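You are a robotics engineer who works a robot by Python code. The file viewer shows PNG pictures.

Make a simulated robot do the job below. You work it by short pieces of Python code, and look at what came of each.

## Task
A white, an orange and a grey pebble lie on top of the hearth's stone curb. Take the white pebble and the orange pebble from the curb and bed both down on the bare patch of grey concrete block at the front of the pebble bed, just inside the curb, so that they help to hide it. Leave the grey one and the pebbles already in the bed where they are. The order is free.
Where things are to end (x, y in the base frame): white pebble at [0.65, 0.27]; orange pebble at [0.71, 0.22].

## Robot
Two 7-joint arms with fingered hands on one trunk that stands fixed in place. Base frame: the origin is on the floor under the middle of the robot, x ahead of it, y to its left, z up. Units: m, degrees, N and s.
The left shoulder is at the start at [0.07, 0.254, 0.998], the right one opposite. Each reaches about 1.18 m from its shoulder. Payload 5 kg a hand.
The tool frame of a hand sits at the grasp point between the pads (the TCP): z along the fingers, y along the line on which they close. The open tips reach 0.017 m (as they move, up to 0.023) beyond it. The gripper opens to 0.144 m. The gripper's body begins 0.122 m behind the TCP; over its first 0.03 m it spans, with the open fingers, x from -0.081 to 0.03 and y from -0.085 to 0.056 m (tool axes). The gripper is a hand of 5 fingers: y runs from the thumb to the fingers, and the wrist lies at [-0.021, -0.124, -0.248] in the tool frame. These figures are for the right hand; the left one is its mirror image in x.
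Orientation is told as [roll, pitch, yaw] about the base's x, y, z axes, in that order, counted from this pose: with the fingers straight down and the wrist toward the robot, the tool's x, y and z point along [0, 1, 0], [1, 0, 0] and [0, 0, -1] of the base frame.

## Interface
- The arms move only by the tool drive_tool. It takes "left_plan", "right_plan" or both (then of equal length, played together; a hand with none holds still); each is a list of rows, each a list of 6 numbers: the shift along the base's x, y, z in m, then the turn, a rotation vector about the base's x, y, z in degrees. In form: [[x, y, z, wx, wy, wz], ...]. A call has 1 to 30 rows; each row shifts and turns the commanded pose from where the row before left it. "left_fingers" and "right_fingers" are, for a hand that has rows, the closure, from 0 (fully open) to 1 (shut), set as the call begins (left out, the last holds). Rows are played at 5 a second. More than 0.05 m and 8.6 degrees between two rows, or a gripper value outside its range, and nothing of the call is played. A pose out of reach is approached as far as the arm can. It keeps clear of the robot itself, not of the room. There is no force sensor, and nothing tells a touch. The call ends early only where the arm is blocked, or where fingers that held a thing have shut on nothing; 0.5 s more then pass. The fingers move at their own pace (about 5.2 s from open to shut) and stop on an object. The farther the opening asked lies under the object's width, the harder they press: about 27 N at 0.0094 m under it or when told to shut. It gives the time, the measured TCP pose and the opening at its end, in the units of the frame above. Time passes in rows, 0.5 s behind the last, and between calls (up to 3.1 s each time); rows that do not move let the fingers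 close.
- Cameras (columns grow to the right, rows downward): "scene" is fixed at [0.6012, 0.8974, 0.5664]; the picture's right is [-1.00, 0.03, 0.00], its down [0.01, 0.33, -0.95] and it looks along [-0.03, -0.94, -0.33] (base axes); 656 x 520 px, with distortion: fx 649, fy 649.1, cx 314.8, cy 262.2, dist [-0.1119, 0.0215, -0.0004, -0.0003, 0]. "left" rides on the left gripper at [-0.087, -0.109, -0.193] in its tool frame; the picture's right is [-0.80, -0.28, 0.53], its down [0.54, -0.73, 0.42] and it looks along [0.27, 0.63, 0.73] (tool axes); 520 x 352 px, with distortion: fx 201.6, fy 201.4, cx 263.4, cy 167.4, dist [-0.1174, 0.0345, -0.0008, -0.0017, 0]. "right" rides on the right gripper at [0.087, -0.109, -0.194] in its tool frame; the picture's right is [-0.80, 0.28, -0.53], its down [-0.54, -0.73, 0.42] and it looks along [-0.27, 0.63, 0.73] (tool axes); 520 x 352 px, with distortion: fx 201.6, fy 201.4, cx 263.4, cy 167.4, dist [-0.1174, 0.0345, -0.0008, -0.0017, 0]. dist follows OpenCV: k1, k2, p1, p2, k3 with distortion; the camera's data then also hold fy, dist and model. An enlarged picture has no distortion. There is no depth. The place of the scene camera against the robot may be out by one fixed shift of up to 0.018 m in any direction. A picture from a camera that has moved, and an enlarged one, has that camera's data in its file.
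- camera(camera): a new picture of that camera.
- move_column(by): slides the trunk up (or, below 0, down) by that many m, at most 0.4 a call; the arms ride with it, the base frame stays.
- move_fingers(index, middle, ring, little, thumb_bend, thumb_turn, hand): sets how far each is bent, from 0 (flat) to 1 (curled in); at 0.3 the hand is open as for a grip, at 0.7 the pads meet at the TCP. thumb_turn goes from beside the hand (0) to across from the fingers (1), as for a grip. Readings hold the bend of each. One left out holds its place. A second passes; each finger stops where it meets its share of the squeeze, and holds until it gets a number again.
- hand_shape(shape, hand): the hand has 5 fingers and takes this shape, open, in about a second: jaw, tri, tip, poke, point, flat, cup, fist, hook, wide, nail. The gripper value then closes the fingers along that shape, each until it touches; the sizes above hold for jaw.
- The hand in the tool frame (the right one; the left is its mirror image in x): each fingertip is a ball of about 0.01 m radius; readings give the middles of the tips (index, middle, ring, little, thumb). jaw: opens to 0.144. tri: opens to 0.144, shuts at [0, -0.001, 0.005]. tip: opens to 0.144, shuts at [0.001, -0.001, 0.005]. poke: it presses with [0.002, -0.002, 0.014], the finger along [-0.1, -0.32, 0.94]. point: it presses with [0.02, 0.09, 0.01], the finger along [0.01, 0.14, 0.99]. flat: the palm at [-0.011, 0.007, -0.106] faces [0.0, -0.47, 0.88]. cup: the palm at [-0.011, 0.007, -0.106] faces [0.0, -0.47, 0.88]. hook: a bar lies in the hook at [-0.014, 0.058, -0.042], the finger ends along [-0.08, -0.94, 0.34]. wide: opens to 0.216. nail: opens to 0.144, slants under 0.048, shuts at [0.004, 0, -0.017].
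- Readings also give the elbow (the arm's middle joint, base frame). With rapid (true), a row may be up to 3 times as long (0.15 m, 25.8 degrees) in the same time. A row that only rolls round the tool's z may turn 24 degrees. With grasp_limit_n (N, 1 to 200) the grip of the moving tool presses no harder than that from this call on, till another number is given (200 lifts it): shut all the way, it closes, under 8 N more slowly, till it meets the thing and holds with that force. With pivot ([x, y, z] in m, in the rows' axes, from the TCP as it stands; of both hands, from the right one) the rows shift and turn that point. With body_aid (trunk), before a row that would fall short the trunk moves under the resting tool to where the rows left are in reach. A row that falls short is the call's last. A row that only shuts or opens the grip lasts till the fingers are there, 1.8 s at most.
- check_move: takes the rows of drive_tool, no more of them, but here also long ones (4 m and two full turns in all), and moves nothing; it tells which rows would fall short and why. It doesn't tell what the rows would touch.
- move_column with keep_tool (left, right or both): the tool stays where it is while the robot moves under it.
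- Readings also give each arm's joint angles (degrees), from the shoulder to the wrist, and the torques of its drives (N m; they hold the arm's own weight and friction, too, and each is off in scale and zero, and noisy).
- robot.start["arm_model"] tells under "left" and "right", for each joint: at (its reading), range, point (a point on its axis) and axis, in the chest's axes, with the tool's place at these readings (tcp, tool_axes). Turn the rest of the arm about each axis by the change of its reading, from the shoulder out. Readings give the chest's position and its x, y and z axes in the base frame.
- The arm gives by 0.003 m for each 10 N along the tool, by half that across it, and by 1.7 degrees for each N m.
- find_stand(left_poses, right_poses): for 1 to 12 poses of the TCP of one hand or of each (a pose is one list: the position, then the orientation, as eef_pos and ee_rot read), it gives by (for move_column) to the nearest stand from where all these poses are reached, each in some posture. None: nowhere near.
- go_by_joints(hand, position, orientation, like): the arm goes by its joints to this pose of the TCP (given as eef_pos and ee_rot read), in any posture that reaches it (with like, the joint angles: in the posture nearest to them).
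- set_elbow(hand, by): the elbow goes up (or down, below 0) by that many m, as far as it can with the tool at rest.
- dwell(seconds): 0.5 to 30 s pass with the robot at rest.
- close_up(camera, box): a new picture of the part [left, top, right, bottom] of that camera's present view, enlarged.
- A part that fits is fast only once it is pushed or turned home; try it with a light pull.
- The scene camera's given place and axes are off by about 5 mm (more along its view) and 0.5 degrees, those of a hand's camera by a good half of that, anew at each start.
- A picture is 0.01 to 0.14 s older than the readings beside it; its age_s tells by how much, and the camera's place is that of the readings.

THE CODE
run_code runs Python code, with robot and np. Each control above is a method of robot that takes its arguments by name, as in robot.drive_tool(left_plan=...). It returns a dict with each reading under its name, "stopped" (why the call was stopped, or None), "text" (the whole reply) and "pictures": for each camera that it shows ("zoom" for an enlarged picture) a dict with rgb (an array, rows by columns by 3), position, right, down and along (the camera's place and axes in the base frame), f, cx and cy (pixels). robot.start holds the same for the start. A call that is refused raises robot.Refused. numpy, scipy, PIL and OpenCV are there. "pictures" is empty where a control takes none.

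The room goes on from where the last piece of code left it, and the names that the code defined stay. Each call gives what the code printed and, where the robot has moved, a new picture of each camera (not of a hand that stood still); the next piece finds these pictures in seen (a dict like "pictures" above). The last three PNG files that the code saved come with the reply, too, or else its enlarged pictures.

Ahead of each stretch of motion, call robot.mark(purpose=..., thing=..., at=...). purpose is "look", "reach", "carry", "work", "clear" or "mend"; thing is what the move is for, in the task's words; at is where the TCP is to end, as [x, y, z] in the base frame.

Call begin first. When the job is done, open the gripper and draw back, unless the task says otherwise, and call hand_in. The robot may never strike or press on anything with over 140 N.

Request:
begin()

```text
The code runs in /workdir/runs/start0.
t: 0.0
left_eef_pos: [0.6853, 0.4713, 0.4661]
left_ee_rot: [-0.2, 0.0, 0.0]
left_finger_gap: 0.1436
left_shape: jaw
left_bend: [0.3, 0.3, 0.3, 0.3, 0.3, 0.97]
left_fingertips: [[-0.0089, 0.0813, 0.0053], [0.0161, 0.0821, 0.006], [0.0396, 0.0832, 0.0004], [0.0609, 0.0794, -0.0272], [-0.0004, -0.0829, 0.0029]]
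left_joint angles: [5.3, 44.0, -6.6, 104.0, 35.5, -64.7, 15.9]
left_joint torques: [24.93, 21.67, 16.17, 14.49, -0.46, 2.12, -0.19]
left_elbow: [0.1348, 0.5769, 0.6623]
right_eef_pos: [0.7871, -0.2435, 0.3888]
right_ee_rot: [-0.1, 0.1, 0.2]
right_finger_gap: 0.1438
right_shape: jaw
right_bend: [0.3, 0.3, 0.3, 0.3, 0.3, 0.97]
right_fingertips: [[0.0088, 0.0809, 0.0051], [-0.0153, 0.0823, 0.0065], [-0.0383, 0.0829, -0.0009], [-0.0604, 0.0798, -0.0262], [-0.0001, -0.083, 0.0025]]
right_joint angles: [24.7, 28.3, -34.0, 89.2, 17.1, -63.2, 32.9]
right_joint torques: [33.55, 6.65, 12.33, 16.96, -0.97, 1.8, 0.17]
right_elbow: [0.2732, -0.4577, 0.6281]
trunk travel left (down, up): [-0.096, 0.844]
chest position: [0.0046, 0.0011, 0.9983]
chest axes: [[1.0, 0.0004, -0.0046], [-0.0004, 1.0, -0.0009], [0.0046, 0.0009, 1.0]]
at 0 s; pictures: scene, right, left
```

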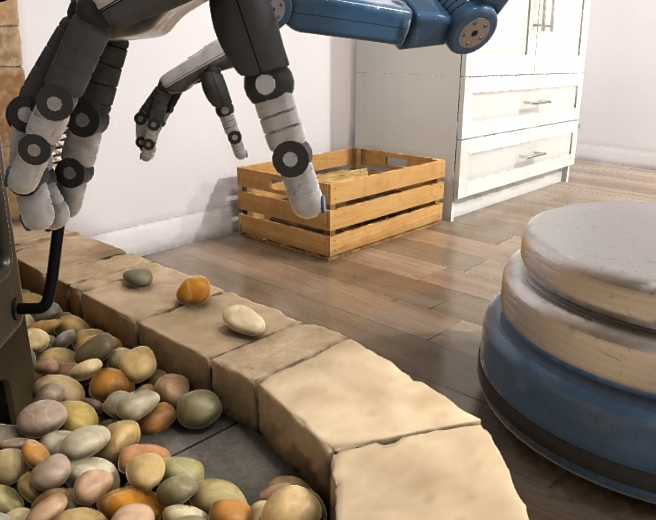

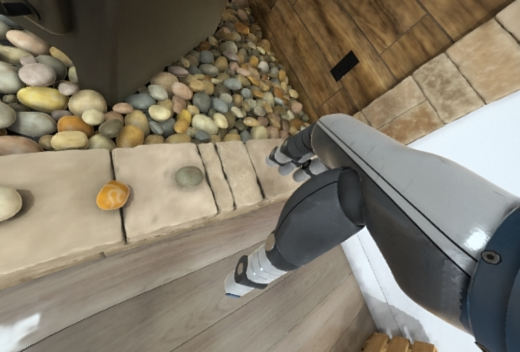

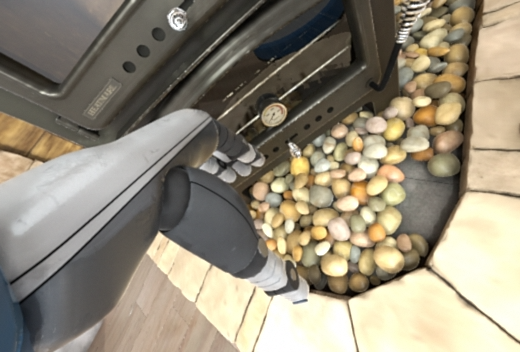

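```python
import cv2, json
from PIL import Image
S=robot.start
print(S.keys())
for k,p in S['pictures'].items():
    print(k,{a:(b if a!='rgb' else b.shape) for a,b in p.items()})
print(S['arm_model'])
for k,p in S['pictures'].items():
    im=Image.fromarray(p['rgb']); im.resize((im.width*2,im.height*2),Image.LANCZOS).save(k+'0.png')
```

```text
dict_keys(['stopped', 'text', 't', 'left_eef_pos', 'left_ee_rot', 'left_finger_gap', 'left_shape', 'left_bend', 'left_fingertips', 'left_joint angles', 'left_joint torques', 'left_elbow', 'right_eef_pos', 'right_ee_rot', 'right_finger_gap', 'right_shape', 'right_bend', 'right_fingertips', 'right_joint angles', 'right_joint torques', 'right_elbow', 'trunk travel left (down, up)', 'chest position', 'chest axes', 'pictures', 'arm_model'])
scene {'position': array([0.6012, 0.8974, 0.5664]), 'right': array([-0.9994,  0.0333,  0.    ]), 'down': array([ 0.0108,  0.3254, -0.9455]), 'along': array([-0.0315, -0.945 , -0.3256]), 'f': 649.0, 'cx': 314.8, 'cy': 262.2, 'fy': 649.1, 'dist': array([-0.1119,  0.0215, -0.0004, -0.0003,  0.    ]), 'model': 'radial', 'age_s': 0.115, 'rgb': (520, 656, 3)}
right {'position': array([ 0.6797, -0.1554,  0.5832]), 'right': array([ 0.2869, -0.7953,  0.5341]), 'down': array([-0.7252, -0.5445, -0.4212]), 'along': array([ 0.6258, -0.2664, -0.733 ]), 'f': 201.6, 'cx': 263.4, 'cy': 167.4, 'fy': 201.4, 'dist': array([-0.1174,  0.0345, -0.0008, -0.0017,  0.    ]), 'model': 'radial', 'age_s': 0.118, 'rgb': (352, 520, 3)}
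left {'position': array([0.5764, 0.385 , 0.6604]), 'right': array([-0.2831, -0.7973, -0.533 ]), 'down': array([-0.7265,  0.5411, -0.4235]), 'along': array([ 0.6261,  0.2673, -0.7325]), 'f': 201.6, 'cx': 263.4, 'cy': 167.4, 'fy': 201.4, 'dist': array([-0.1174,  0.0345, -0.0008, -0.0017,  0.    ]), 'model': 'radial', 'age_s': 0.113, 'rgb': (352, 520, 3)}
{'left': {'at': [5.3, 43.99, -6.58, 103.98, 35.5, -64.69, 15.92], 'range': [[-66.0, 170.0], [-23.0, 147.0], [-147.0, 147.0], [2.0, 144.0], [-164.0, 164.0], [-115.0, 115.0], [-172.0, 172.0]], 'point': [[0.0654, 0.1708, 0.0009], [0.0654, 0.2528, 0.001], [0.0752, 0.3504, -0.0995], [0.1331, 0.5752, -0.3333], [0.2752, 0.564, -0.3314], [0.5543, 0.4912, -0.2757], [0.5878, 0.4912, -0.3194]], 'axis': [[0.0, -1.0, -0.0009], [0.9953, -0.0001, 0.0969], [-0.0697, -0.6952, 0.7155], [-0.0471, -0.7141, -0.6984], [-0.9501, 0.2479, -0.1894], [-0.2174, -0.9615, -0.1678], [-0.6084, -0.001, 0.7937]], 'slides': [False, False, False, False, False, False, False], 'tcp': [0.6807, 0.4702, -0.5229], 'tool_axes': [[-0.0003, 1.0, 0.001], [1.0, 0.0003, 0.0082], [0.0082, 0.001, -1.0]]}, 'right': {'at': [24.72, 28.33, -34.03, 89.22, 17.15, -63.25, 32.93], 'range': [[-66.0, 170.0], [-23.0, 147.0], [-147.0, 147.0], [2.0, 144.0], [-164.0, 164.0], [-115.0, 115.0], [-172.0, 172.0]], 'point': [[0.0654, -0.1726, 0.0006], [0.0654, -0.2547, 0.0005], [0.1176, -0.3212, -0.1116], [0.2698, -0.4591, -0.3692], [0.4025, -0.4088, -0.3837], [0.6575, -0.266, -0.3546], [0.691, -0.2659, -0.3982]], 'axis': [[0.0, -1.0, -0.0009], [-0.9064, 0.0004, -0.4224], [0.3718, -0.4738, -0.7983], [0.3411, -0.7301, 0.5922], [0.8683, 0.486, 0.099], [0.4321, -0.8393, 0.3301], [0.6083, 0.001, -0.7937]], 'slides': [False, False, False, False, False, False, False], 'tcp': [0.7839, -0.2444, -0.6018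], 'tool_axes': [[-0.0007, 1.0, 0.0008], [1.0, 0.0007, 0.0082], [0.0082, 0.0008, -1.0]]}}
at 0 s; pictures: scene0.png, right0.png, left0.png
```

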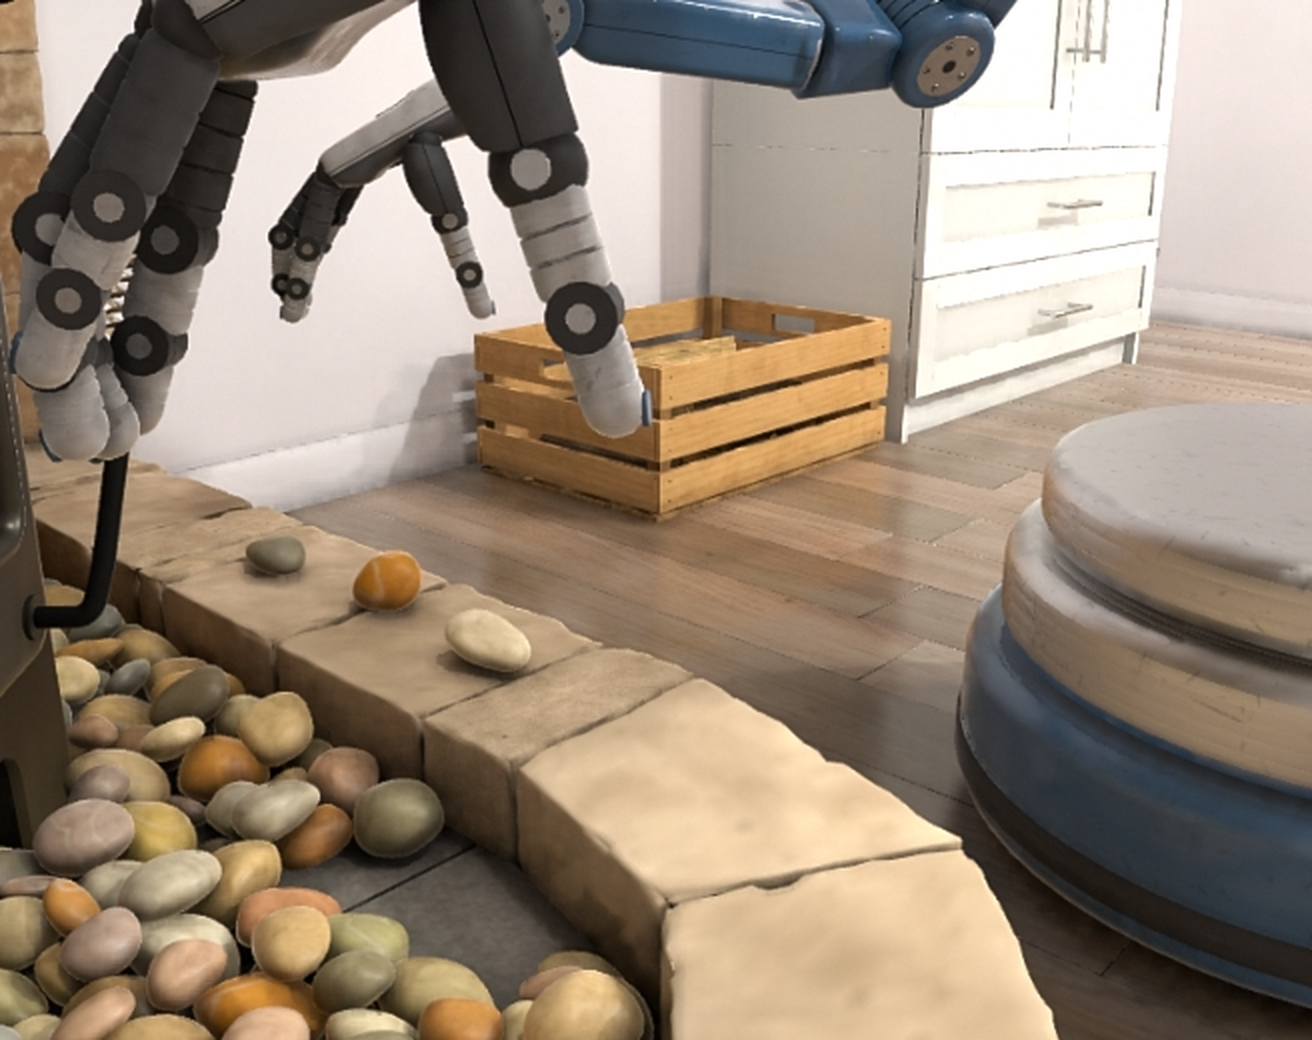

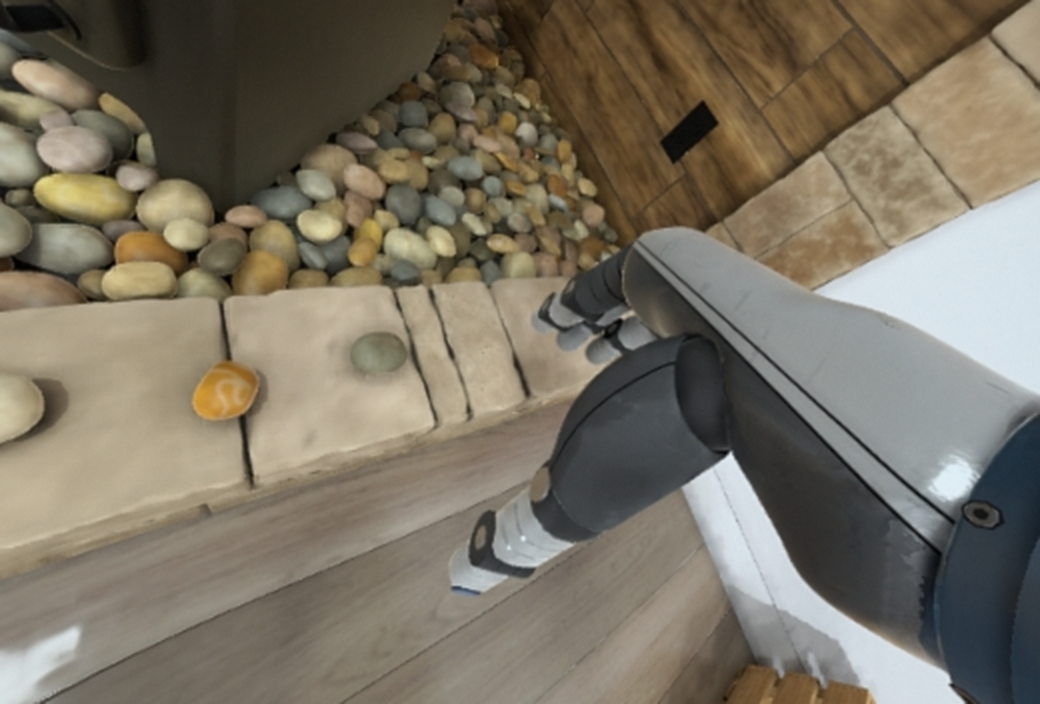

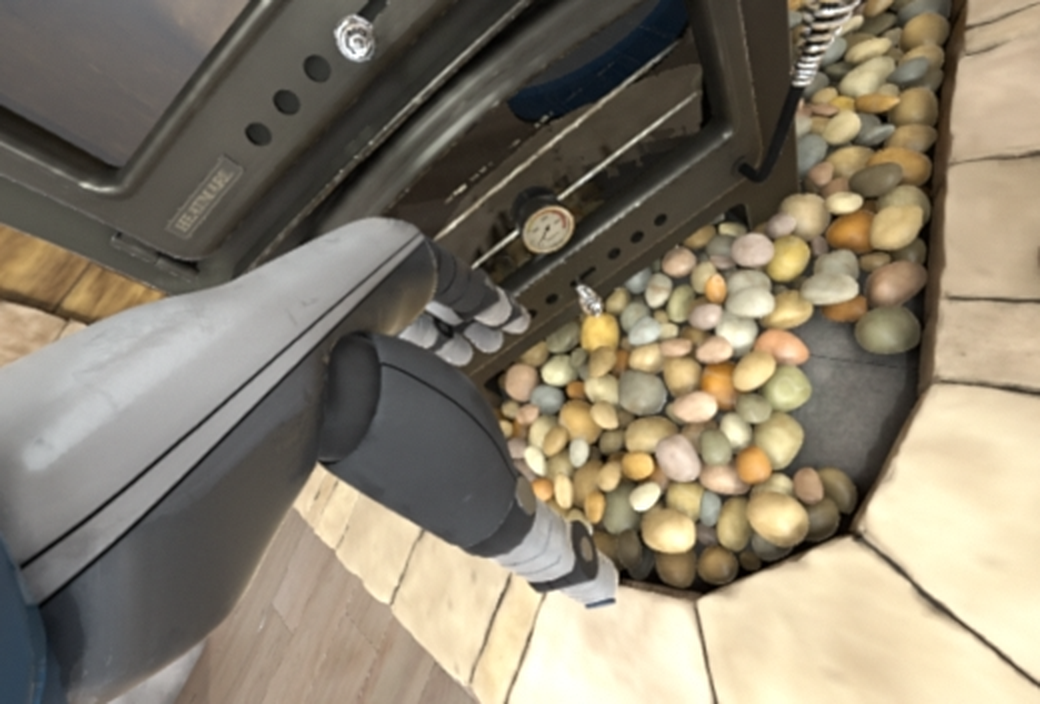

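```python
Z={}
def zoom(name,cam,box):
    r=robot.close_up(camera=cam,box=box)
    p=r['pictures']['zoom']; Z[name]=p
    print(name,{a:(b if a!='rgb' else b.shape) for a,b in p.items()})
    Image.fromarray(p['rgb']).save(name+'.png')
    return p
zoom('s_peb','scene',[110,245,290,375])
zoom('r_peb','right',[0,130,230,270])
zoom('s_patch','scene',[110,360,350,520])
```

```text
s_peb {'position': array([0.6012, 0.8974, 0.5664]), 'right': array([-0.9994,  0.0333,  0.    ]), 'down': array([ 0.0108,  0.3254, -0.9455]), 'along': array([-0.0315, -0.945 , -0.3256]), 'f': 2327.0, 'cx': 744.9, 'cy': 86.2, 'age_s': 0.115, 'rgb': (521, 656, 3)}
r_peb {'position': array([ 0.6797, -0.1554,  0.5832]), 'right': array([ 0.2869, -0.7953,  0.5341]), 'down': array([-0.7252, -0.5445, -0.4212]), 'along': array([ 0.6258, -0.2664, -0.733 ]), 'f': 410.7, 'cx': 588.3, 'cy': 103.5, 'age_s': 0.118, 'rgb': (353, 520, 3)}
s_patch {'position': array([0.6012, 0.8974, 0.5664]), 'right': array([-0.9994,  0.0333,  0.    ]), 'down': array([ 0.0108,  0.3254, -0.9455]), 'along': array([-0.0315, -0.945 , -0.3256]), 'f': 1724.9, 'cx': 560.4, 'cy': -222.9, 'age_s': 0.115, 'rgb': (521, 656, 3)}
at 0 s; pictures: s_peb.png, r_peb.png, s_patch.png
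```

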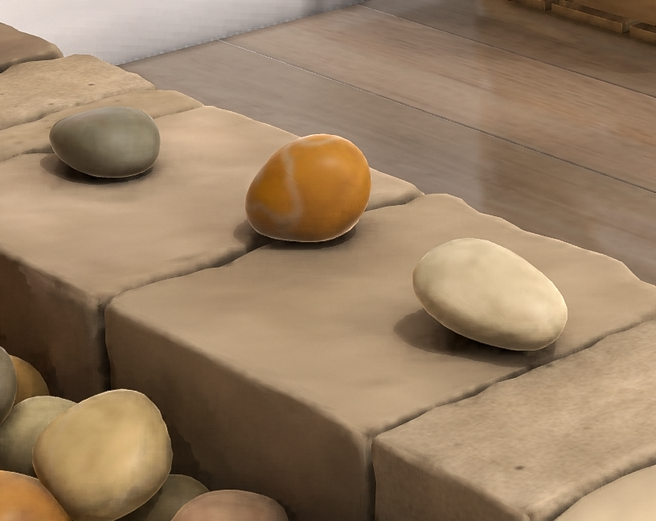

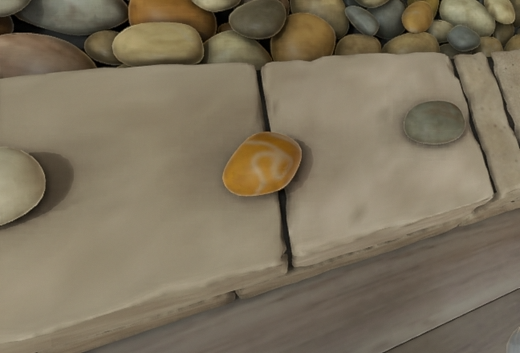

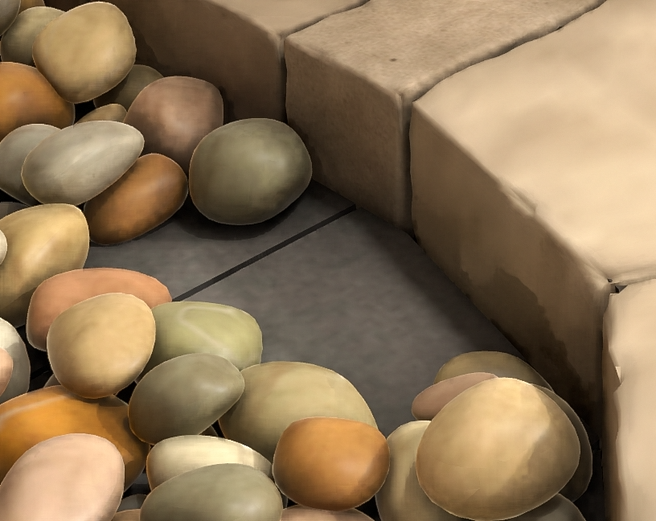

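```python
zoom('l_patch','left',[360,120,500,290])
def ray(p,u,v):
    if 'dist' in p and p.get('dist') is not None:
        K=np.array([[p['f'],0,p['cx']],[0,p.get('fy',p['f']),p['cy']],[0,0,1]])
        x,y=cv2.undistortPointsIter(np.array([[[u,v]]],float),K,np.array(p['dist']),None,None,(cv2.TERM_CRITERIA_COUNT|cv2.TERM_CRITERIA_EPS,100,1e-9))[0,0]
    else:
        x,y=(u-p['cx'])/p['f'],(v-p['cy'])/p['f']
    d=x*np.array(p['right'])+y*np.array(p['down'])+np.array(p['along'])
    return np.array(p['position']),d/np.linalg.norm(d)
def proj(p,P):
    P=np.atleast_2d(P)-np.array(p['position'])
    c=np.stack([P@p['right'],P@p['down'],P@p['along']],1)
    if 'dist' in p and p.get('dist') is not None:
        K=np.array([[p['f'],0,p['cx']],[0,p.get('fy',p['f']),p['cy']],[0,0,1]])
        return cv2.projectPoints(c.reshape(-1,1,3),np.zeros(3),np.zeros(3),K,np.array(p['dist']))[0].reshape(-1,2)
    return np.stack([c[:,0]/c[:,2]*p['f']+p['cx'],c[:,1]/c[:,2]*p['f']+p['cy']],1)
def tri(*rs):
    A=np.zeros((3,3));b=np.zeros(3)
    for o,d in rs:
        M=np.eye(3)-np.outer(d,d);A+=M;b+=M@o
    P=np.linalg.solve(A,b)
    return P.round(4),[round(float(np.linalg.norm(np.cross(P-o,d))),4) for o,d in rs]
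def onz(r,z):
    o,d=r; return (o+d*(z-o[2])/d[2]).round(4)
P0=S['pictures']
print('orange',tri(ray(Z['s_peb'],308,188),ray(Z['r_peb'],262,164)))
print('grey',tri(ray(Z['s_peb'],105,142),ray(Z['r_peb'],434,123)))
print('joint inner',tri(ray(Z['s_peb'],104,303),ray(Z['r_peb'],259,68)))
print('joint outer',tri(ray(Z['s_peb'],423,195),ray(Z['r_peb'],290,266)))
print('corner',tri(ray(P0['scene'],333,452),ray(P0['left'],429,267)))
print('joint2',tri(ray(P0['scene'],258,385),ray(P0['left'],467,190)))
print('joint3',tri(ray(P0['scene'],211,360),ray(P0['left'],472,149)))
print('green',tri(ray(P0['scene'],199,409),ray(P0['left'],444,165)))
```

```text
l_patch {'position': array([0.5764, 0.385 , 0.6604]), 'right': array([-0.2831, -0.7973, -0.533 ]), 'down': array([-0.7265,  0.5411, -0.4235]), 'along': array([ 0.6261,  0.2673, -0.7325]), 'f': 376.4, 'cx': -50.4, 'cy': 98.1, 'age_s': 0.113, 'rgb': (353, 520, 3)}
orange (array([ 0.7675, -0.0643,  0.191 ]), [0.0057, 0.0057])
grey (array([ 0.8767, -0.153 ,  0.1823]), [0.0057, 0.0057])
joint inner (array([ 0.8442, -0.0013,  0.1659]), [0.0052, 0.0052])
joint outer (array([ 0.7204, -0.1242,  0.1622]), [0.0019, 0.0019])
corner (array([0.5652, 0.3298, 0.1615]), [0.0019, 0.0019])
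joint2 (array([0.6517, 0.1829, 0.1595]), [0.0034, 0.0034])
joint3 (array([0.7171, 0.1148, 0.1599]), [0.0024, 0.0024])
green (array([0.7314, 0.1556, 0.1089]), [0.0026, 0.0026])
at 0 s; pictures: l_patch.png
```

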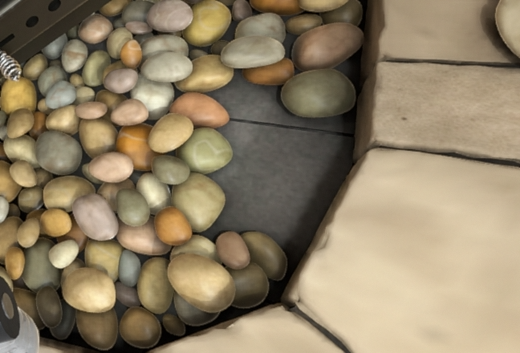

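```python
zoom('l_edge','left',[440,60,520,200])
zoom('r_white','right',[0,160,70,250])
zoom('s_handle','scene',[0,100,200,340])
```

```text
l_edge {'position': array([0.5764, 0.385 , 0.6604]), 'right': array([-0.2831, -0.7973, -0.533 ]), 'down': array([-0.7265,  0.5411, -0.4235]), 'along': array([ 0.6261,  0.2673, -0.7325]), 'f': 455.7, 'cx': -170.5, 'cy': 270.1, 'age_s': 0.113, 'rgb': (353, 520, 3)}
r_white {'position': array([ 0.6797, -0.1554,  0.5832]), 'right': array([ 0.2869, -0.7953,  0.5341]), 'down': array([-0.7252, -0.5445, -0.4212]), 'along': array([ 0.6258, -0.2664, -0.733 ]), 'f': 713.8, 'cx': 1081.1, 'cy': 27.9, 'age_s': 0.118, 'rgb': (353, 520, 3)}
s_handle {'position': array([0.6012, 0.8974, 0.5664]), 'right': array([-0.9994,  0.0333,  0.    ]), 'down': array([ 0.0108,  0.3254, -0.9455]), 'along': array([-0.0315, -0.945 , -0.3256]), 'f': 1364.8, 'cx': 763.1, 'cy': 352.5, 'age_s': 0.115, 'rgb': (521, 656, 3)}
at 0 s; pictures: l_edge.png, r_white.png, s_handle.png
```

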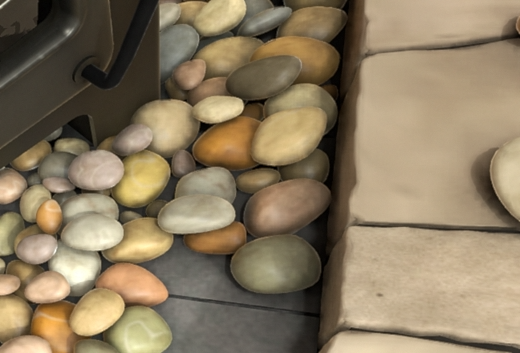

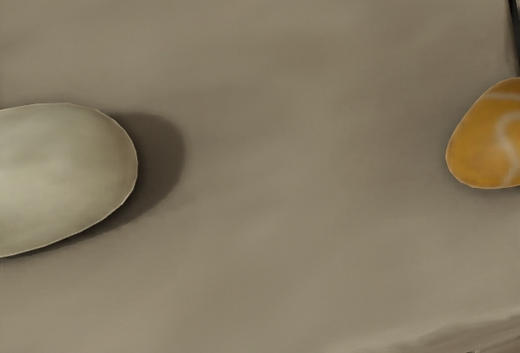

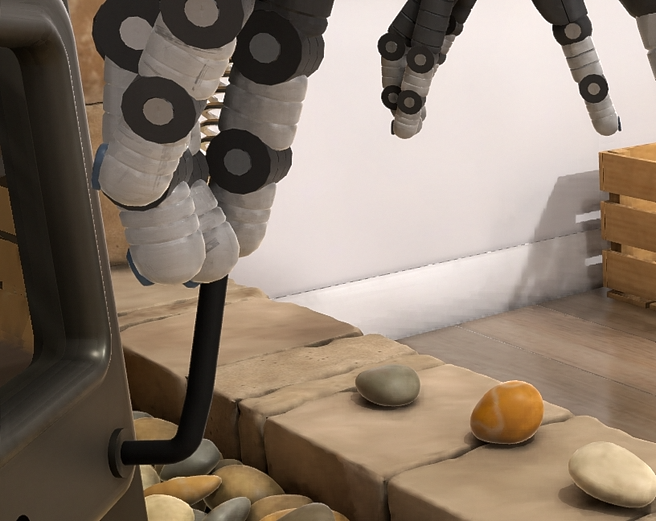

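```python
from scipy.optimize import least_squares
from scipy.spatial.transform import Rotation as Rot
R0=np.array([[0,1,0],[1,0,0],[0,0,-1]],float).T
def toolR(rpy): return Rot.from_euler('xyz',rpy,degrees=True).as_matrix()@R0
Z['s']=P0['scene'];Z['l']=P0['left'];Z['r']=P0['right']
obs={
'j4in':[('s_peb',104,303),('r_peb',259,68),('l_edge',362,57)],
'j3in':[('s_peb',373,437),('l_edge',349,226)],
'j2in':[('s_patch',412,102),('l_edge',340,331)],
'speck':[('s_peb',519,468),('l_edge',380,294)],
'corner':[('s_patch',612,285),('l_patch',288,305)],
'green':[('s_patch',250,171),('l_patch',318,93)],
'or2':[('s_patch',331,463),('l_patch',173,226)],
'yel':[('s_patch',84,52),('l_edge',289,136),('r_peb',158,45)],
'yel2':[('s_patch',101,345),('l_patch',171,132)],
'big':[('s_patch',498,450),('l_patch',201,282)],
'gr3':[('s_patch',82,163),('l_edge',196,214)],
'orange':[('s_peb',308,188),('r_peb',262,164)],
'grey':[('s_peb',105,142),('r_peb',434,123)],
'j4out':[('s_peb',423,195),('r_peb',290,266)],
'hb':[('s_handle',126,453),('l_edge',88,72)],
}
def tipw(rd,h,i): return np.array(rd[h+'_eef_pos'])+toolR(rd[h+'_ee_rot'])@np.array(rd[h+'_fingertips'][i])
known=[(tipw(S,'right',4),('s_handle',605,122)),(tipw(S,'left',4),('s',308,201))]
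for P,(n,u,v) in known: print(P,proj(Z[n],P),u,v)
def adj(p,x):
    q=dict(p);Rm=Rot.from_rotvec(x[3:6]).as_matrix()
    q['position']=np.array(p['position'])+x[:3]
    for k in('right','down','along'): q[k]=Rm@np.array(p[k])
    return q
ci={'s':0,'l':1,'r':2}
names=list(obs)
X0=np.array([tri(*[ray(Z[n],u,v) for n,u,v in obs[k]])[0] for k in names])
def res(x):
    c=x[:18].reshape(3,6);X=x[18:].reshape(-1,3);r=[]
    for k,P in zip(names,X):
        for n,u,v in obs[k]:
            q=adj(Z[n],c[ci[n[0]]]);dd=np.linalg.norm(P-q['position'])
            o,d=ray(q,u,v); r+=list(np.cross(P-o,d)/0.0012)
    for P,(n,u,v) in known:
        o,d=ray(adj(Z[n],c[0]),u,v); r+=list(np.cross(P-o,d)/0.002)
    r+=list(c[0,:3]/0.01)+list(c[0,3:]/0.008)
    for i in(1,2): r+=list(c[i,:3]/0.0025)+list(c[i,3:]/0.005)
    return np.array(r)
sol=least_squares(res,np.r_[np.zeros(18),X0.ravel()])
C=sol.x[:18].reshape(3,6);print(C.round(4),sol.cost)
XW=dict(zip(names,sol.x[18:].reshape(-1,3)))
for k in XW: print(k,XW[k].round(4))
def A(n): return adj(Z[n],C[ci[n[0]]])
def ortho(p,z,xr,yr,s=0.0005,grid=0.05):
    xs=np.arange(xr[1],xr[0],-s);ys=np.arange(yr[1],yr[0],-s)
    Xg,Yg=np.meshgrid(xs,ys,indexing='ij')
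    Pw=np.stack([Xg.ravel(),Yg.ravel(),np.full(Xg.size,z)],1)
    uv=proj(p,Pw).reshape(len(xs),len(ys),2).astype(np.float32)
    im=cv2.remap(p['rgb'],uv[...,0],uv[...,1],cv2.INTER_CUBIC).copy()
    for x in np.arange(np.ceil(xr[0]/grid)*grid,xr[1],grid):
        r=int(round((xr[1]-x)/s));cv2.line(im,(0,r),(im.shape[1],r),(0,255,255),1);cv2.putText(im,'%.2f'%x,(2,r-2),0,0.4,(255,0,0),1)
    for y in np.arange(np.ceil(yr[0]/grid)*grid,yr[1],grid):
        c=int(round((yr[1]-y)/s));cv2.line(im,(c,0),(c,im.shape[0]),(0,255,255),1);cv2.putText(im,'%.2f'%y,(c+2,12),0,0.4,(255,0,0),1)
    return im
# patch height: crack line
for z in (0.07,0.08,0.09,0.1):
    a=onz(ray(A('s_patch'),355,207),z);b=onz(ray(A('s_patch'),175,299),z);c=onz(ray(A('l_patch'),290,127),z)
    d=(b-a)/np.linalg.norm(b-a);print(z,a,b,c,np.cross(c-a,d)[2].round(4))
```

```text
[ 0.70409663 -0.2438941   0.38644504] [[593.57653898 111.6254791 ]] 605 122
[0.6024     0.47088988 0.46320141] [[291.92761901 201.0116234 ]] 308 201
[[ 0.0092 -0.0003 -0.003  -0.0104  0.0034  0.0003]
 [ 0.0018  0.0011 -0.0002  0.003  -0.0042 -0.0025]
 [ 0.001  -0.0005 -0.0025 -0.0033 -0.0001  0.0022]] 12.012469777772951
j4in [ 0.8479 -0.0034  0.1696]
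j3in [0.7197 0.1271 0.1732]
j2in [0.6541 0.1929 0.1728]
speck [0.6649 0.1559 0.1749]
corner [0.5709 0.3363 0.1729]
green [0.7351 0.162  0.1194]
or2 [0.6751 0.3776 0.1279]
yel [0.8326 0.0722 0.1394]
yel2 [0.7723 0.3127 0.1327]
big [0.614  0.3872 0.1401]
gr3 [0.8106 0.1784 0.1351]
orange [ 0.771  -0.0673  0.1969]
grey [ 0.8794 -0.1541  0.1881]
j4out [ 0.7243 -0.1264  0.17  ]
hb [0.9346 0.1954 0.2746]
0.07 [0.6895 0.1169 0.07  ] [0.7685 0.1937 0.07  ] [0.729  0.1924 0.07  ] -0.0266
0.08 [0.6879 0.1328 0.08  ] [0.7653 0.208  0.08  ] [0.7264 0.1957 0.08  ] -0.0183
0.09 [0.6863 0.1486 0.09  ] [0.7621 0.2222 0.09  ] [0.7239 0.199  0.09  ] -0.01
0.1 [0.6847 0.1644 0.1   ] [0.7588 0.2365 0.1   ] [0.7213 0.2022 0.1   ] -0.0016
at 0 s; pictures: none, as the robot has not moved
```

```python
im=ortho(A('l_patch'),0.115,(0.52,0.9),(0.05,0.45))
for x,y in((0.65,0.27),(0.71,0.22)):
    cv2.circle(im,(int((0.45-y)/0.0005),int((0.9-x)/0.0005)),6,(255,0,0),-1)
pts=np.array([[(0.45-XW[k][1])/0.0005,(0.9-XW[k][0])/0.0005] for k in('j4in','j3in','j2in','corner')]).astype(np.int32)
cv2.polylines(im,[pts],False,(255,0,255),1)
Image.fromarray(im).save('o1.png')
Image.fromarray(ortho(A('r'),0.19,(0.55,0.95),(-0.25,0.2))).save('o2.png')
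zoom('s_w','scene',[165,265,280,350])
```

```text
s_w {'position': array([0.6012, 0.8974, 0.5664]), 'right': array([-0.9994,  0.0333,  0.    ]), 'down': array([ 0.0108,  0.3254, -0.9455]), 'along': array([-0.0315, -0.945 , -0.3256]), 'f': 3662.3, 'cx': 852.1, 'cy': 2.9, 'age_s': 0.115, 'rgb': (521, 656, 3)}
at 0 s; pictures: o1.png, o2.png, s_w.png
```

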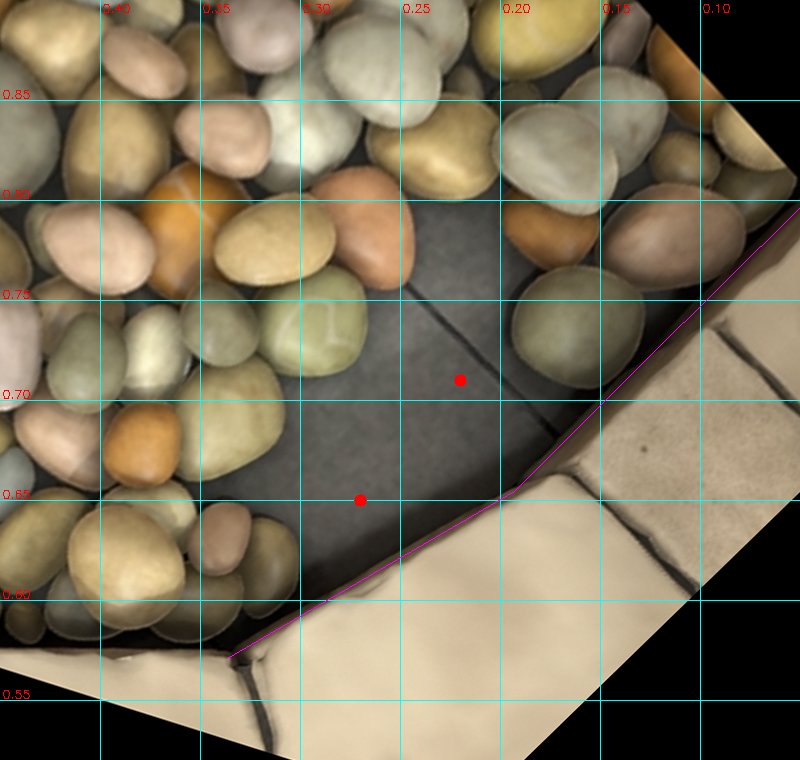

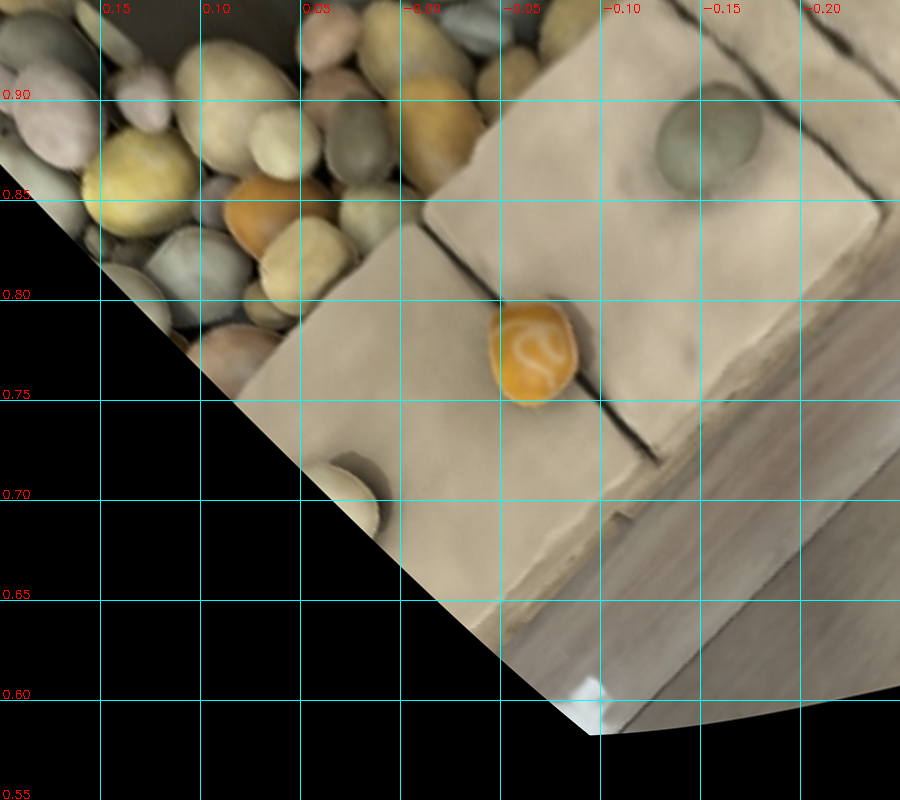

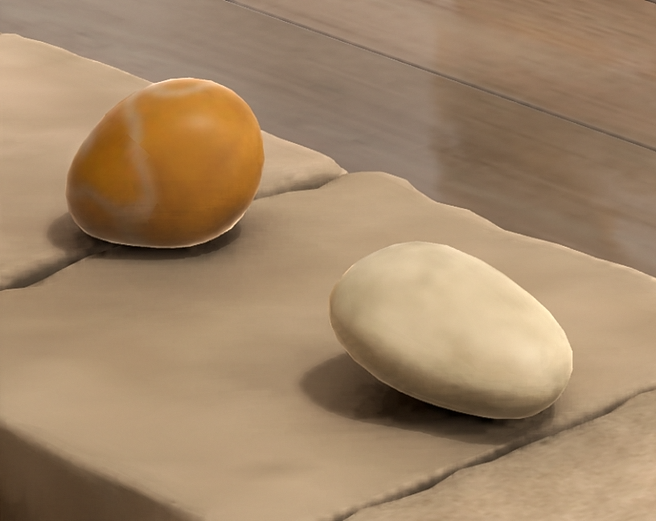

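```python
outl={'white':[('s_w',[(330,305),(336,283),(352,265),(380,249),(415,241),(450,246),(485,262),(520,287),(552,317),(570,345),(573,370),(560,397),(535,414),(505,419),(465,414),(420,400),(380,380),(350,355),(334,330)]),
 ('r_white',[(0,109),(30,104),(62,102),(100,112),(125,132),(137,163),(131,192),(108,216),(70,236),(30,251),(0,258)]),
 ('l_edge',[(519,137),(502,145),(492,160),(490,175),(496,195),(507,210),(519,222)])],
'orange':[('s_w',[(66,195),(71,168),(88,138),(115,107),(150,85),(185,78),(215,82),(243,100),(259,125),(264,155),(259,185),(245,215),(222,236),(190,246),(150,247),(110,243),(82,230),(70,213)]),
 ('r_peb',[(222,178),(227,162),(240,143),(255,133),(272,132),(290,137),(301,150),(299,167),(287,184),(268,193),(245,196),(229,191)])]}
def ellfit(ol,c0,ztop,free_tilt=True):
    rs=[ray(A(n) if isinstance(n,str) else n,u,v) for n,pp in ol for u,v in pp]
    def f(x):
        c=x[:3];ax=x[3:6];Rm=Rot.from_euler('ZYX',x[6:9]).as_matrix();r=[]
        for o,d in rs:
            o2=Rm.T@(o-c)/ax;d2=Rm.T@d/ax;d2/=np.linalg.norm(d2)
            r.append((np.linalg.norm(np.cross(o2,d2))-1)*0.025/0.001)
        h=np.linalg.norm(Rm[2]*ax)
        r+=[(c[2]-h-ztop)/0.002,x[7]/0.15,x[8]/0.15]
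        return r
    best=min((least_squares(f,np.r_[c0,0.03,0.022,0.018,a,0,0]) for a in(-1,0,0.8)),key=lambda s:s.cost)
    x=best.x;print('c',x[:3].round(4),'size',(2*x[3:6]).round(4),'ang',np.degrees(x[6:]).round(1),'cost',round(best.cost,1));return x
EW=ellfit(outl['white'],[0.68,0.04,0.19],0.172)
EO=ellfit(outl['orange'],[0.77,-0.067,0.195],0.172)
# stove
print('handle top',tri(ray(A('s_handle'),213,275),ray(A('l'),396,48)), 'bend',tri(ray(A('s_handle'),187,448),ray(A('l_edge'),108,80)))
for u,v in((590,297),(548,228),(355,38)): print([onz(ray(A('l'),u/2,v/2),z) for z in(0.2,0.25,0.3,0.5,0.55)])
```

```text
c [0.6832 0.0415 0.1923] size [0.0725 0.0506 0.0374] ang [-39.1  -8.   20.3] cost 20.9
c [ 0.7708 -0.0679  0.1954] size [0.0434 0.0566 0.0468] ang [-83.9   2.6 -20.7] cost 45.6
handle top (array([0.8905, 0.1574, 0.3653]), [0.0008, 0.0008]) bend (array([0.9044, 0.1935, 0.2781]), [0.0026, 0.0026])
[array([0.967 , 0.4405, 0.2   ]), array([0.9248, 0.4346, 0.25  ]), array([0.8825, 0.4287, 0.3   ]), array([0.7136, 0.4051, 0.5   ]), array([0.6714, 0.3992, 0.55  ])]
[array([1.1557, 0.4435, 0.2   ]), array([1.093 , 0.4372, 0.25  ]), array([1.0303, 0.431 , 0.3   ]), array([0.7793, 0.4061, 0.5   ]), array([0.7166, 0.3999, 0.55  ])]
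[array([4.7519, 1.0129, 0.2   ]), array([4.2984, 0.9448, 0.25  ]), array([3.845 , 0.8767, 0.3   ]), array([2.0313, 0.6043, 0.5   ]), array([1.5778, 0.5362, 0.55  ])]
at 0 s; pictures: none, as the robot has not moved
```

```python
zoom('l_p1','left',[375,195,455,275])
zoom('l_p2','left',[375,140,470,215])
zoom('s_p1','scene',[175,440,345,520])
for n in('l_p1','l_p2','s_p1'):
    im=Image.fromarray(Z[n]['rgb']); im.resize((im.width*2,im.height*2),Image.LANCZOS).save(n+'.png')
```

```text
l_p1 {'position': array([0.5764, 0.385 , 0.6604]), 'right': array([-0.2831, -0.7973, -0.533 ]), 'down': array([-0.7265,  0.5411, -0.4235]), 'along': array([ 0.6261,  0.2673, -0.7325]), 'f': 777.8, 'cx': -377.6, 'cy': -111.4, 'age_s': 0.113, 'rgb': (353, 520, 3)}
l_p2 {'position': array([0.5764, 0.385 , 0.6604]), 'right': array([-0.2831, -0.7973, -0.533 ]), 'down': array([-0.7265,  0.5411, -0.4235]), 'along': array([ 0.6261,  0.2673, -0.7325]), 'f': 853.3, 'cx': -472.8, 'cy': 127.6, 'age_s': 0.113, 'rgb': (353, 520, 3)}
s_p1 {'position': array([0.6012, 0.8974, 0.5664]), 'right': array([-0.9994,  0.0333,  0.    ]), 'down': array([ 0.0108,  0.3254, -0.9455]), 'along': array([-0.0315, -0.945 , -0.3256]), 'f': 2448.3, 'cx': 539.8, 'cy': -566.3, 'age_s': 0.115, 'rgb': (521, 656, 3)}
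at 0 s; pictures: l_p1.png, l_p2.png, s_p1.png
```

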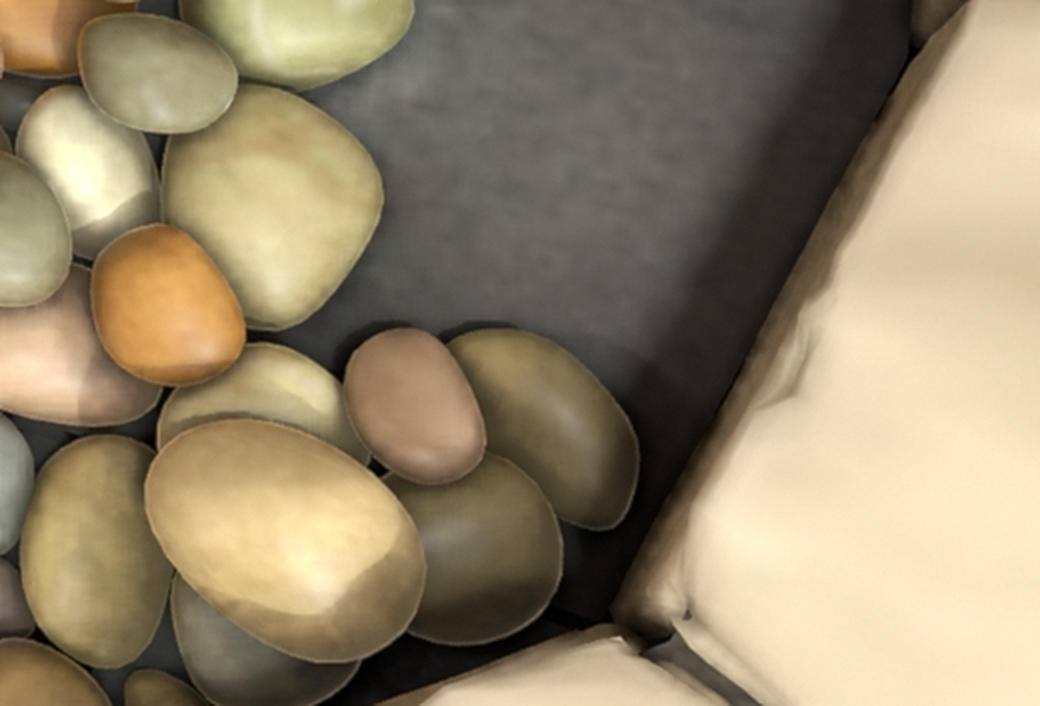

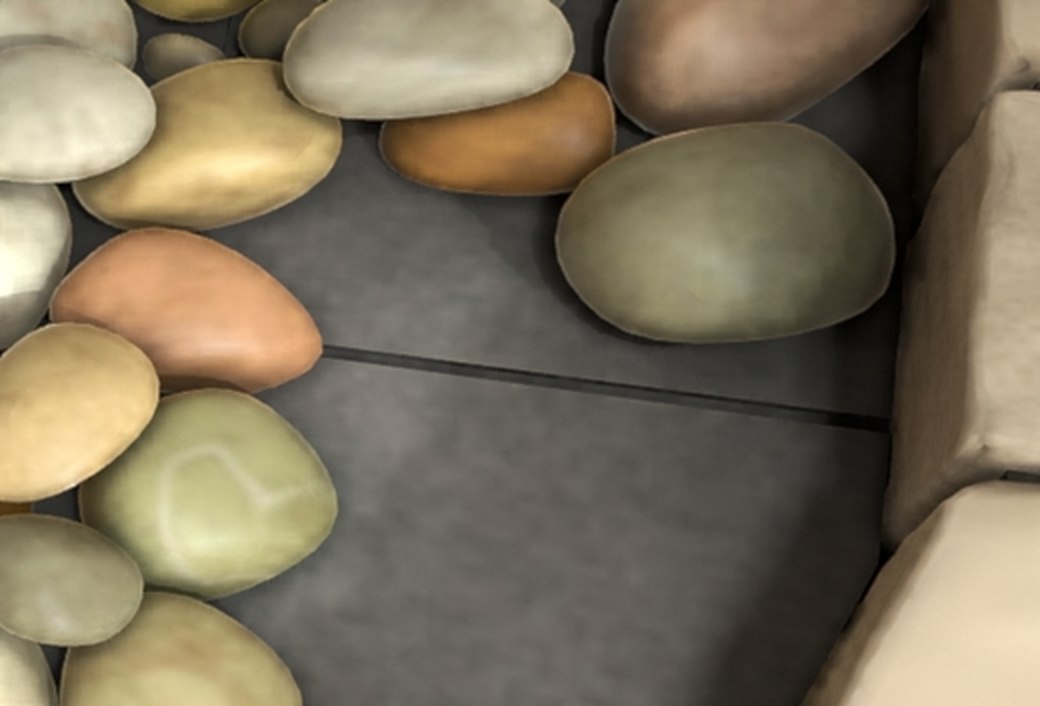

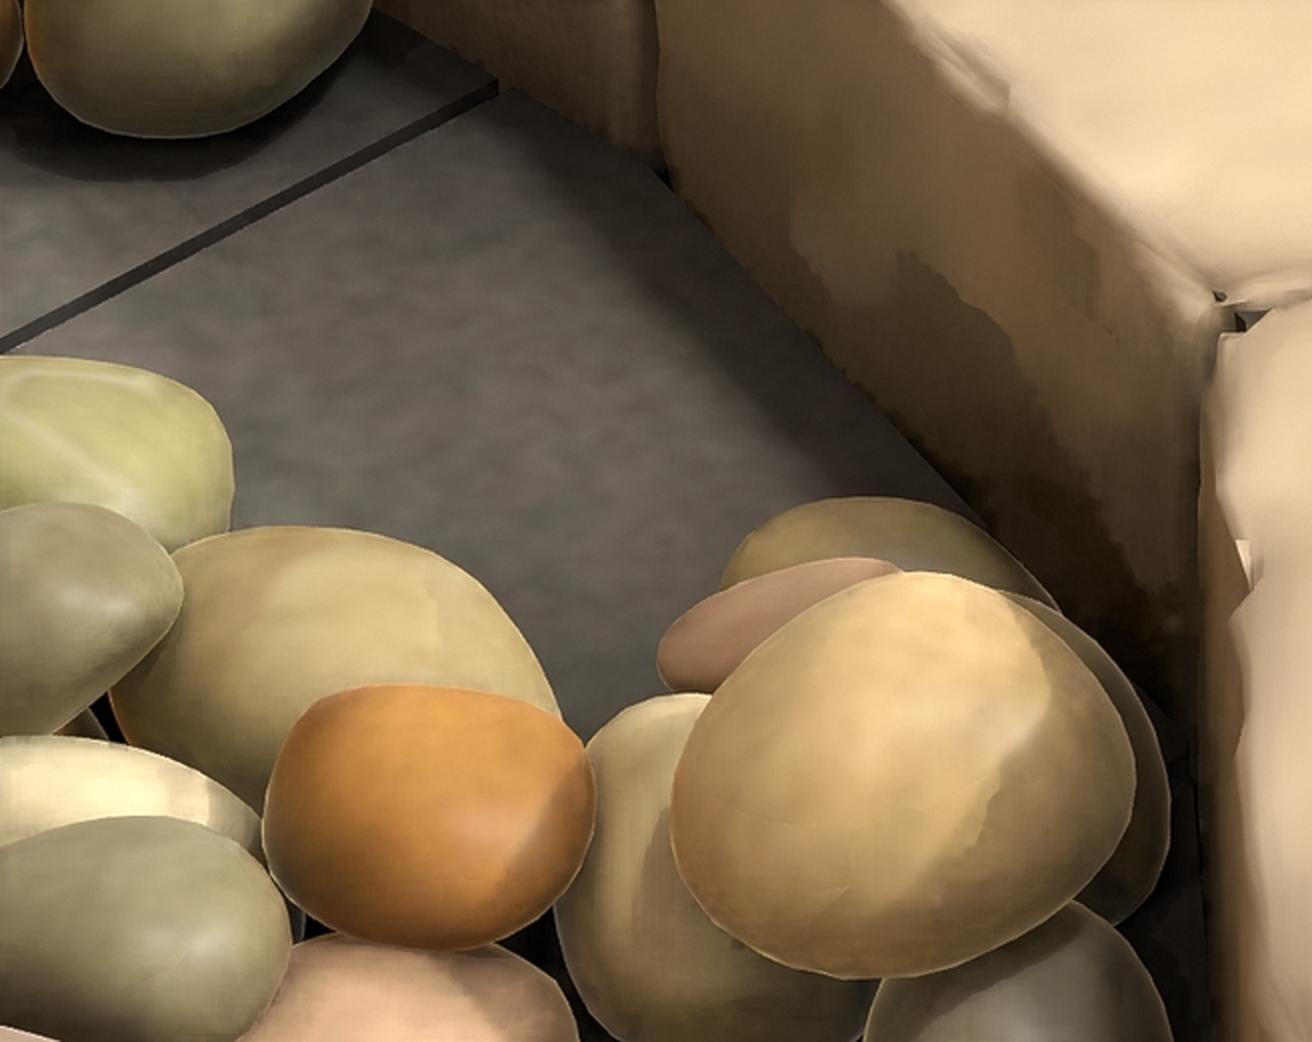

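```python
print('crack end',tri(ray(A('s_p1'),249,43),ray(A('l_p2'),444,212)))
print('foot corner',tri(ray(A('s_p1'),332,87),ray(A('l_p2'),440,278)))
for u,v in((332,87),(420,183),(490,258)): print('s',onz(ray(A('s_p1'),u,v),0.102))
for u,v in((453,33),(400,131),(350,220),(306,303)): print('l',onz(ray(A('l_p1'),u,v),0.102))
for n,u,v,z in(('l_p1',275,170,.115),('l_p1',240,165,.115),('l_p1',300,192,.115),('l_p1',200,164,.12),('l_p1',176,180,.12),('l_p1',191,100,.12),('l_p1',175,135,.12),('l_p1',150,162,.12),('l_p2',169,255,.12),('l_p2',140,287,.12),('l_p2',279,125,.123),('l_p2',300,158,.123),('l_p2',350,171,.123)): print(n,u,v,onz(ray(A(n),u,v),z))
def rowto(p0,R0_,p1,R1): return list(np.array(p1)-np.array(p0))+list(Rot.from_matrix(R1@R0_.T).as_rotvec(degrees=True))
def chk(h,poses,rd):
    p=np.array(rd[h+'_eef_pos']);Rm=toolR(rd[h+'_ee_rot']);rows=[]
    for q in poses:
        rows.append([float(a) for a in rowto(p,Rm,q[:3],toolR(q[3:]))]);p=np.array(q[:3]);Rm=toolR(q[3:])
    print(robot.check_move(**{h+'_plan':rows})['text'])
rest=[[0.655,0.27,0.25,0,0,-75],[0.655,0.27,0.125,0,0,-75],[0.655,0.27,0.27,0,0,-75],[0.771,-0.068,0.28,0,0,-84],[0.771,-0.068,0.2,0,0,-84],[0.771,-0.068,0.27,0,0,-84],[0.71,0.22,0.25,0,0,0],[0.71,0.22,0.13,0,0,0]]
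chk('left',[[0.683,0.0415,0.28,0,0,51],[0.683,0.0415,0.195,0,0,51],[0.683,0.0415,0.26,0,0,51]]+rest,S)
chk('left',[[0.683,0.0415,0.28,0,0,-125],[0.683,0.0415,0.195,0,0,-125],[0.683,0.0415,0.26,0,0,-125]]+rest,S)
chk('right',[[0.771,-0.068,0.28,0,0,90],[0.771,-0.068,0.2,0,0,90],[0.771,-0.068,0.27,0,0,90],[0.71,0.22,0.25,0,0,5],[0.71,0.22,0.13,0,0,5]],S)
print(robot.find_stand(left_poses=[[0.683,0.0415,0.195,0,0,51]]+rest)['text'])
```

```text
crack end (array([0.6841, 0.165 , 0.1007]), [0.0003, 0.0003])
foot corner (array([0.6573, 0.1879, 0.0983]), [0.0023, 0.0023])
s [0.6546 0.1942 0.102 ]
s [0.6248 0.2476 0.102 ]
s [0.6036 0.2849 0.102 ]
l [0.6564 0.1921 0.102 ]
l [0.6268 0.2434 0.102 ]
l [0.6008 0.2897 0.102 ]
l [0.5766 0.331  0.102 ]
l_p1 275 170 [0.6317 0.3034 0.115 ]
l_p1 240 165 [0.6401 0.3152 0.115 ]
l_p1 300 192 [0.6188 0.3011 0.115 ]
l_p1 200 164 [0.6474 0.3313 0.12  ]
l_p1 176 180 [0.6452 0.3461 0.12  ]
l_p1 191 100 [0.6771 0.3139 0.12  ]
l_p1 175 135 [0.6649 0.3321 0.12  ]
l_p1 150 162 [0.6581 0.3513 0.12  ]
l_p2 169 255 [0.7178 0.2738 0.12  ]
l_p2 140 287 [0.7102 0.295  0.12  ]
l_p2 279 125 [0.7496 0.1918 0.123 ]
l_p2 300 158 [0.7302 0.1972 0.123 ]
l_p2 350 171 [0.7139 0.1866 0.123 ]
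left hand would fall short: row 8 (row 8: the arm is stretched; short by 0.02 m and 0.0 degrees; another posture of the arm reaches the last pose; with body_aid the robot looks for a place from which the rows are in reach)
left fingertips at the last pose, as now bent (base frame): [[0.79, 0.21, 0.128], [0.791, 0.235, 0.127], [0.792, 0.258, 0.133], [0.789, 0.28, 0.16], [0.626, 0.219, 0.13]]
left hand would fall short: row 8 (row 8: the arm is stretched; short by 0.02 m and 0.0 degrees; another posture of the arm reaches the last pose; with body_aid the robot looks for a place from which the rows are in reach)
left fingertips at the last pose, as now bent (base frame): [[0.79, 0.21, 0.128], [0.791, 0.235, 0.127], [0.792, 0.258, 0.133], [0.789, 0.28, 0.16], [0.626, 0.219, 0.13]]
right hand would fall short: row 2, 5 (row 2: the arm is stretched; short by 0.009 m and 0.0 degrees; the last pose is in reach with the trunk moved by -0.05 m; with body_aid the robot looks for a place from which the rows are in reach)
right fingertips at the last pose, as now bent (base frame): [[0.79, 0.235, 0.126], [0.793, 0.21, 0.125], [0.796, 0.188, 0.131], [0.795, 0.165, 0.157], [0.627, 0.212, 0.128]]
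by: None
at 0 s; pictures: scene
```

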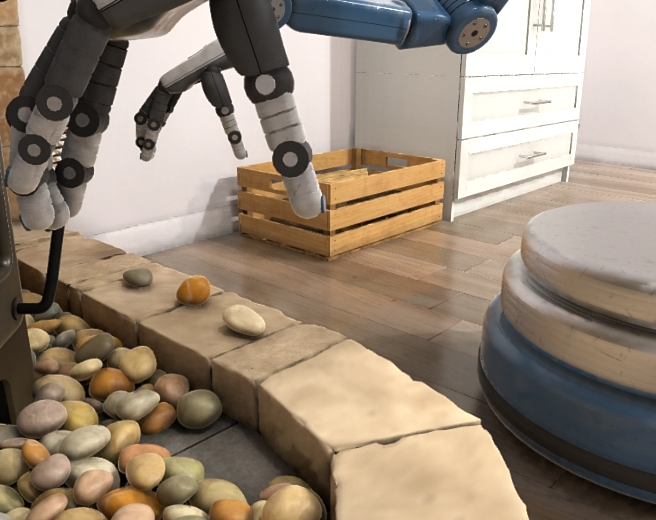

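```python
for q in [[0.683,0.0415,0.195,0,0,51],[0.655,0.27,0.125,0,0,-75],[0.771,-0.068,0.2,0,0,-84],[0.71,0.22,0.13,0,0,0]]:
    print(q,robot.find_stand(left_poses=[q])['text'])
for roll in(-6,-10):
    print(roll,toolR([roll,0,-84])@np.array([0.021,-0.124,-0.248]))
for roll in(6,10):
    print(roll,toolR([roll,0,-84])@np.array([0.021,-0.124,-0.248]))
    rest=[[0.655,0.27,0.25,0,0,-75],[0.655,0.27,0.125,0,0,-75],[0.655,0.27,0.27,0,0,-75],[0.771,-0.068,0.28,roll,0,-84],[0.771,-0.068,0.195,roll,0,-84],[0.771,-0.068,0.27,roll,0,-84],[0.71,0.22,0.25,roll,0,0],[0.71,0.22,0.13,roll,0,0]]
    chk('left',[[0.683,0.0415,0.28,0,0,51],[0.683,0.0415,0.195,0,0,51],[0.683,0.0415,0.26,0,0,51]]+rest,S)
```

```text
[0.683, 0.0415, 0.195, 0, 0, 51] by: 0.0
[0.655, 0.27, 0.125, 0, 0, -75] by: None
[0.771, -0.068, 0.2, 0, 0, -84] by: None
[0.71, 0.22, 0.13, 0, 0, 0] by: 0.0
-6 [0.03359007 0.12821349 0.24444633]
-10 [0.05043498 0.12998396 0.24058571]
6 [-0.01797203  0.12279409  0.24883653]
every row is in reach
left fingertips at the last pose, as now bent (base frame): [[0.79, 0.211, 0.127], [0.791, 0.236, 0.128], [0.792, 0.258, 0.137], [0.789, 0.277, 0.166], [0.626, 0.22, 0.13]]
10 [-0.03522269  0.12098097  0.24787893]
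every row is in reach
left fingertips at the last pose, as now bent (base frame): [[0.79, 0.211, 0.126], [0.791, 0.236, 0.13], [0.792, 0.258, 0.14], [0.789, 0.275, 0.17], [0.626, 0.22, 0.13]]
at 0 s; pictures: scene
```

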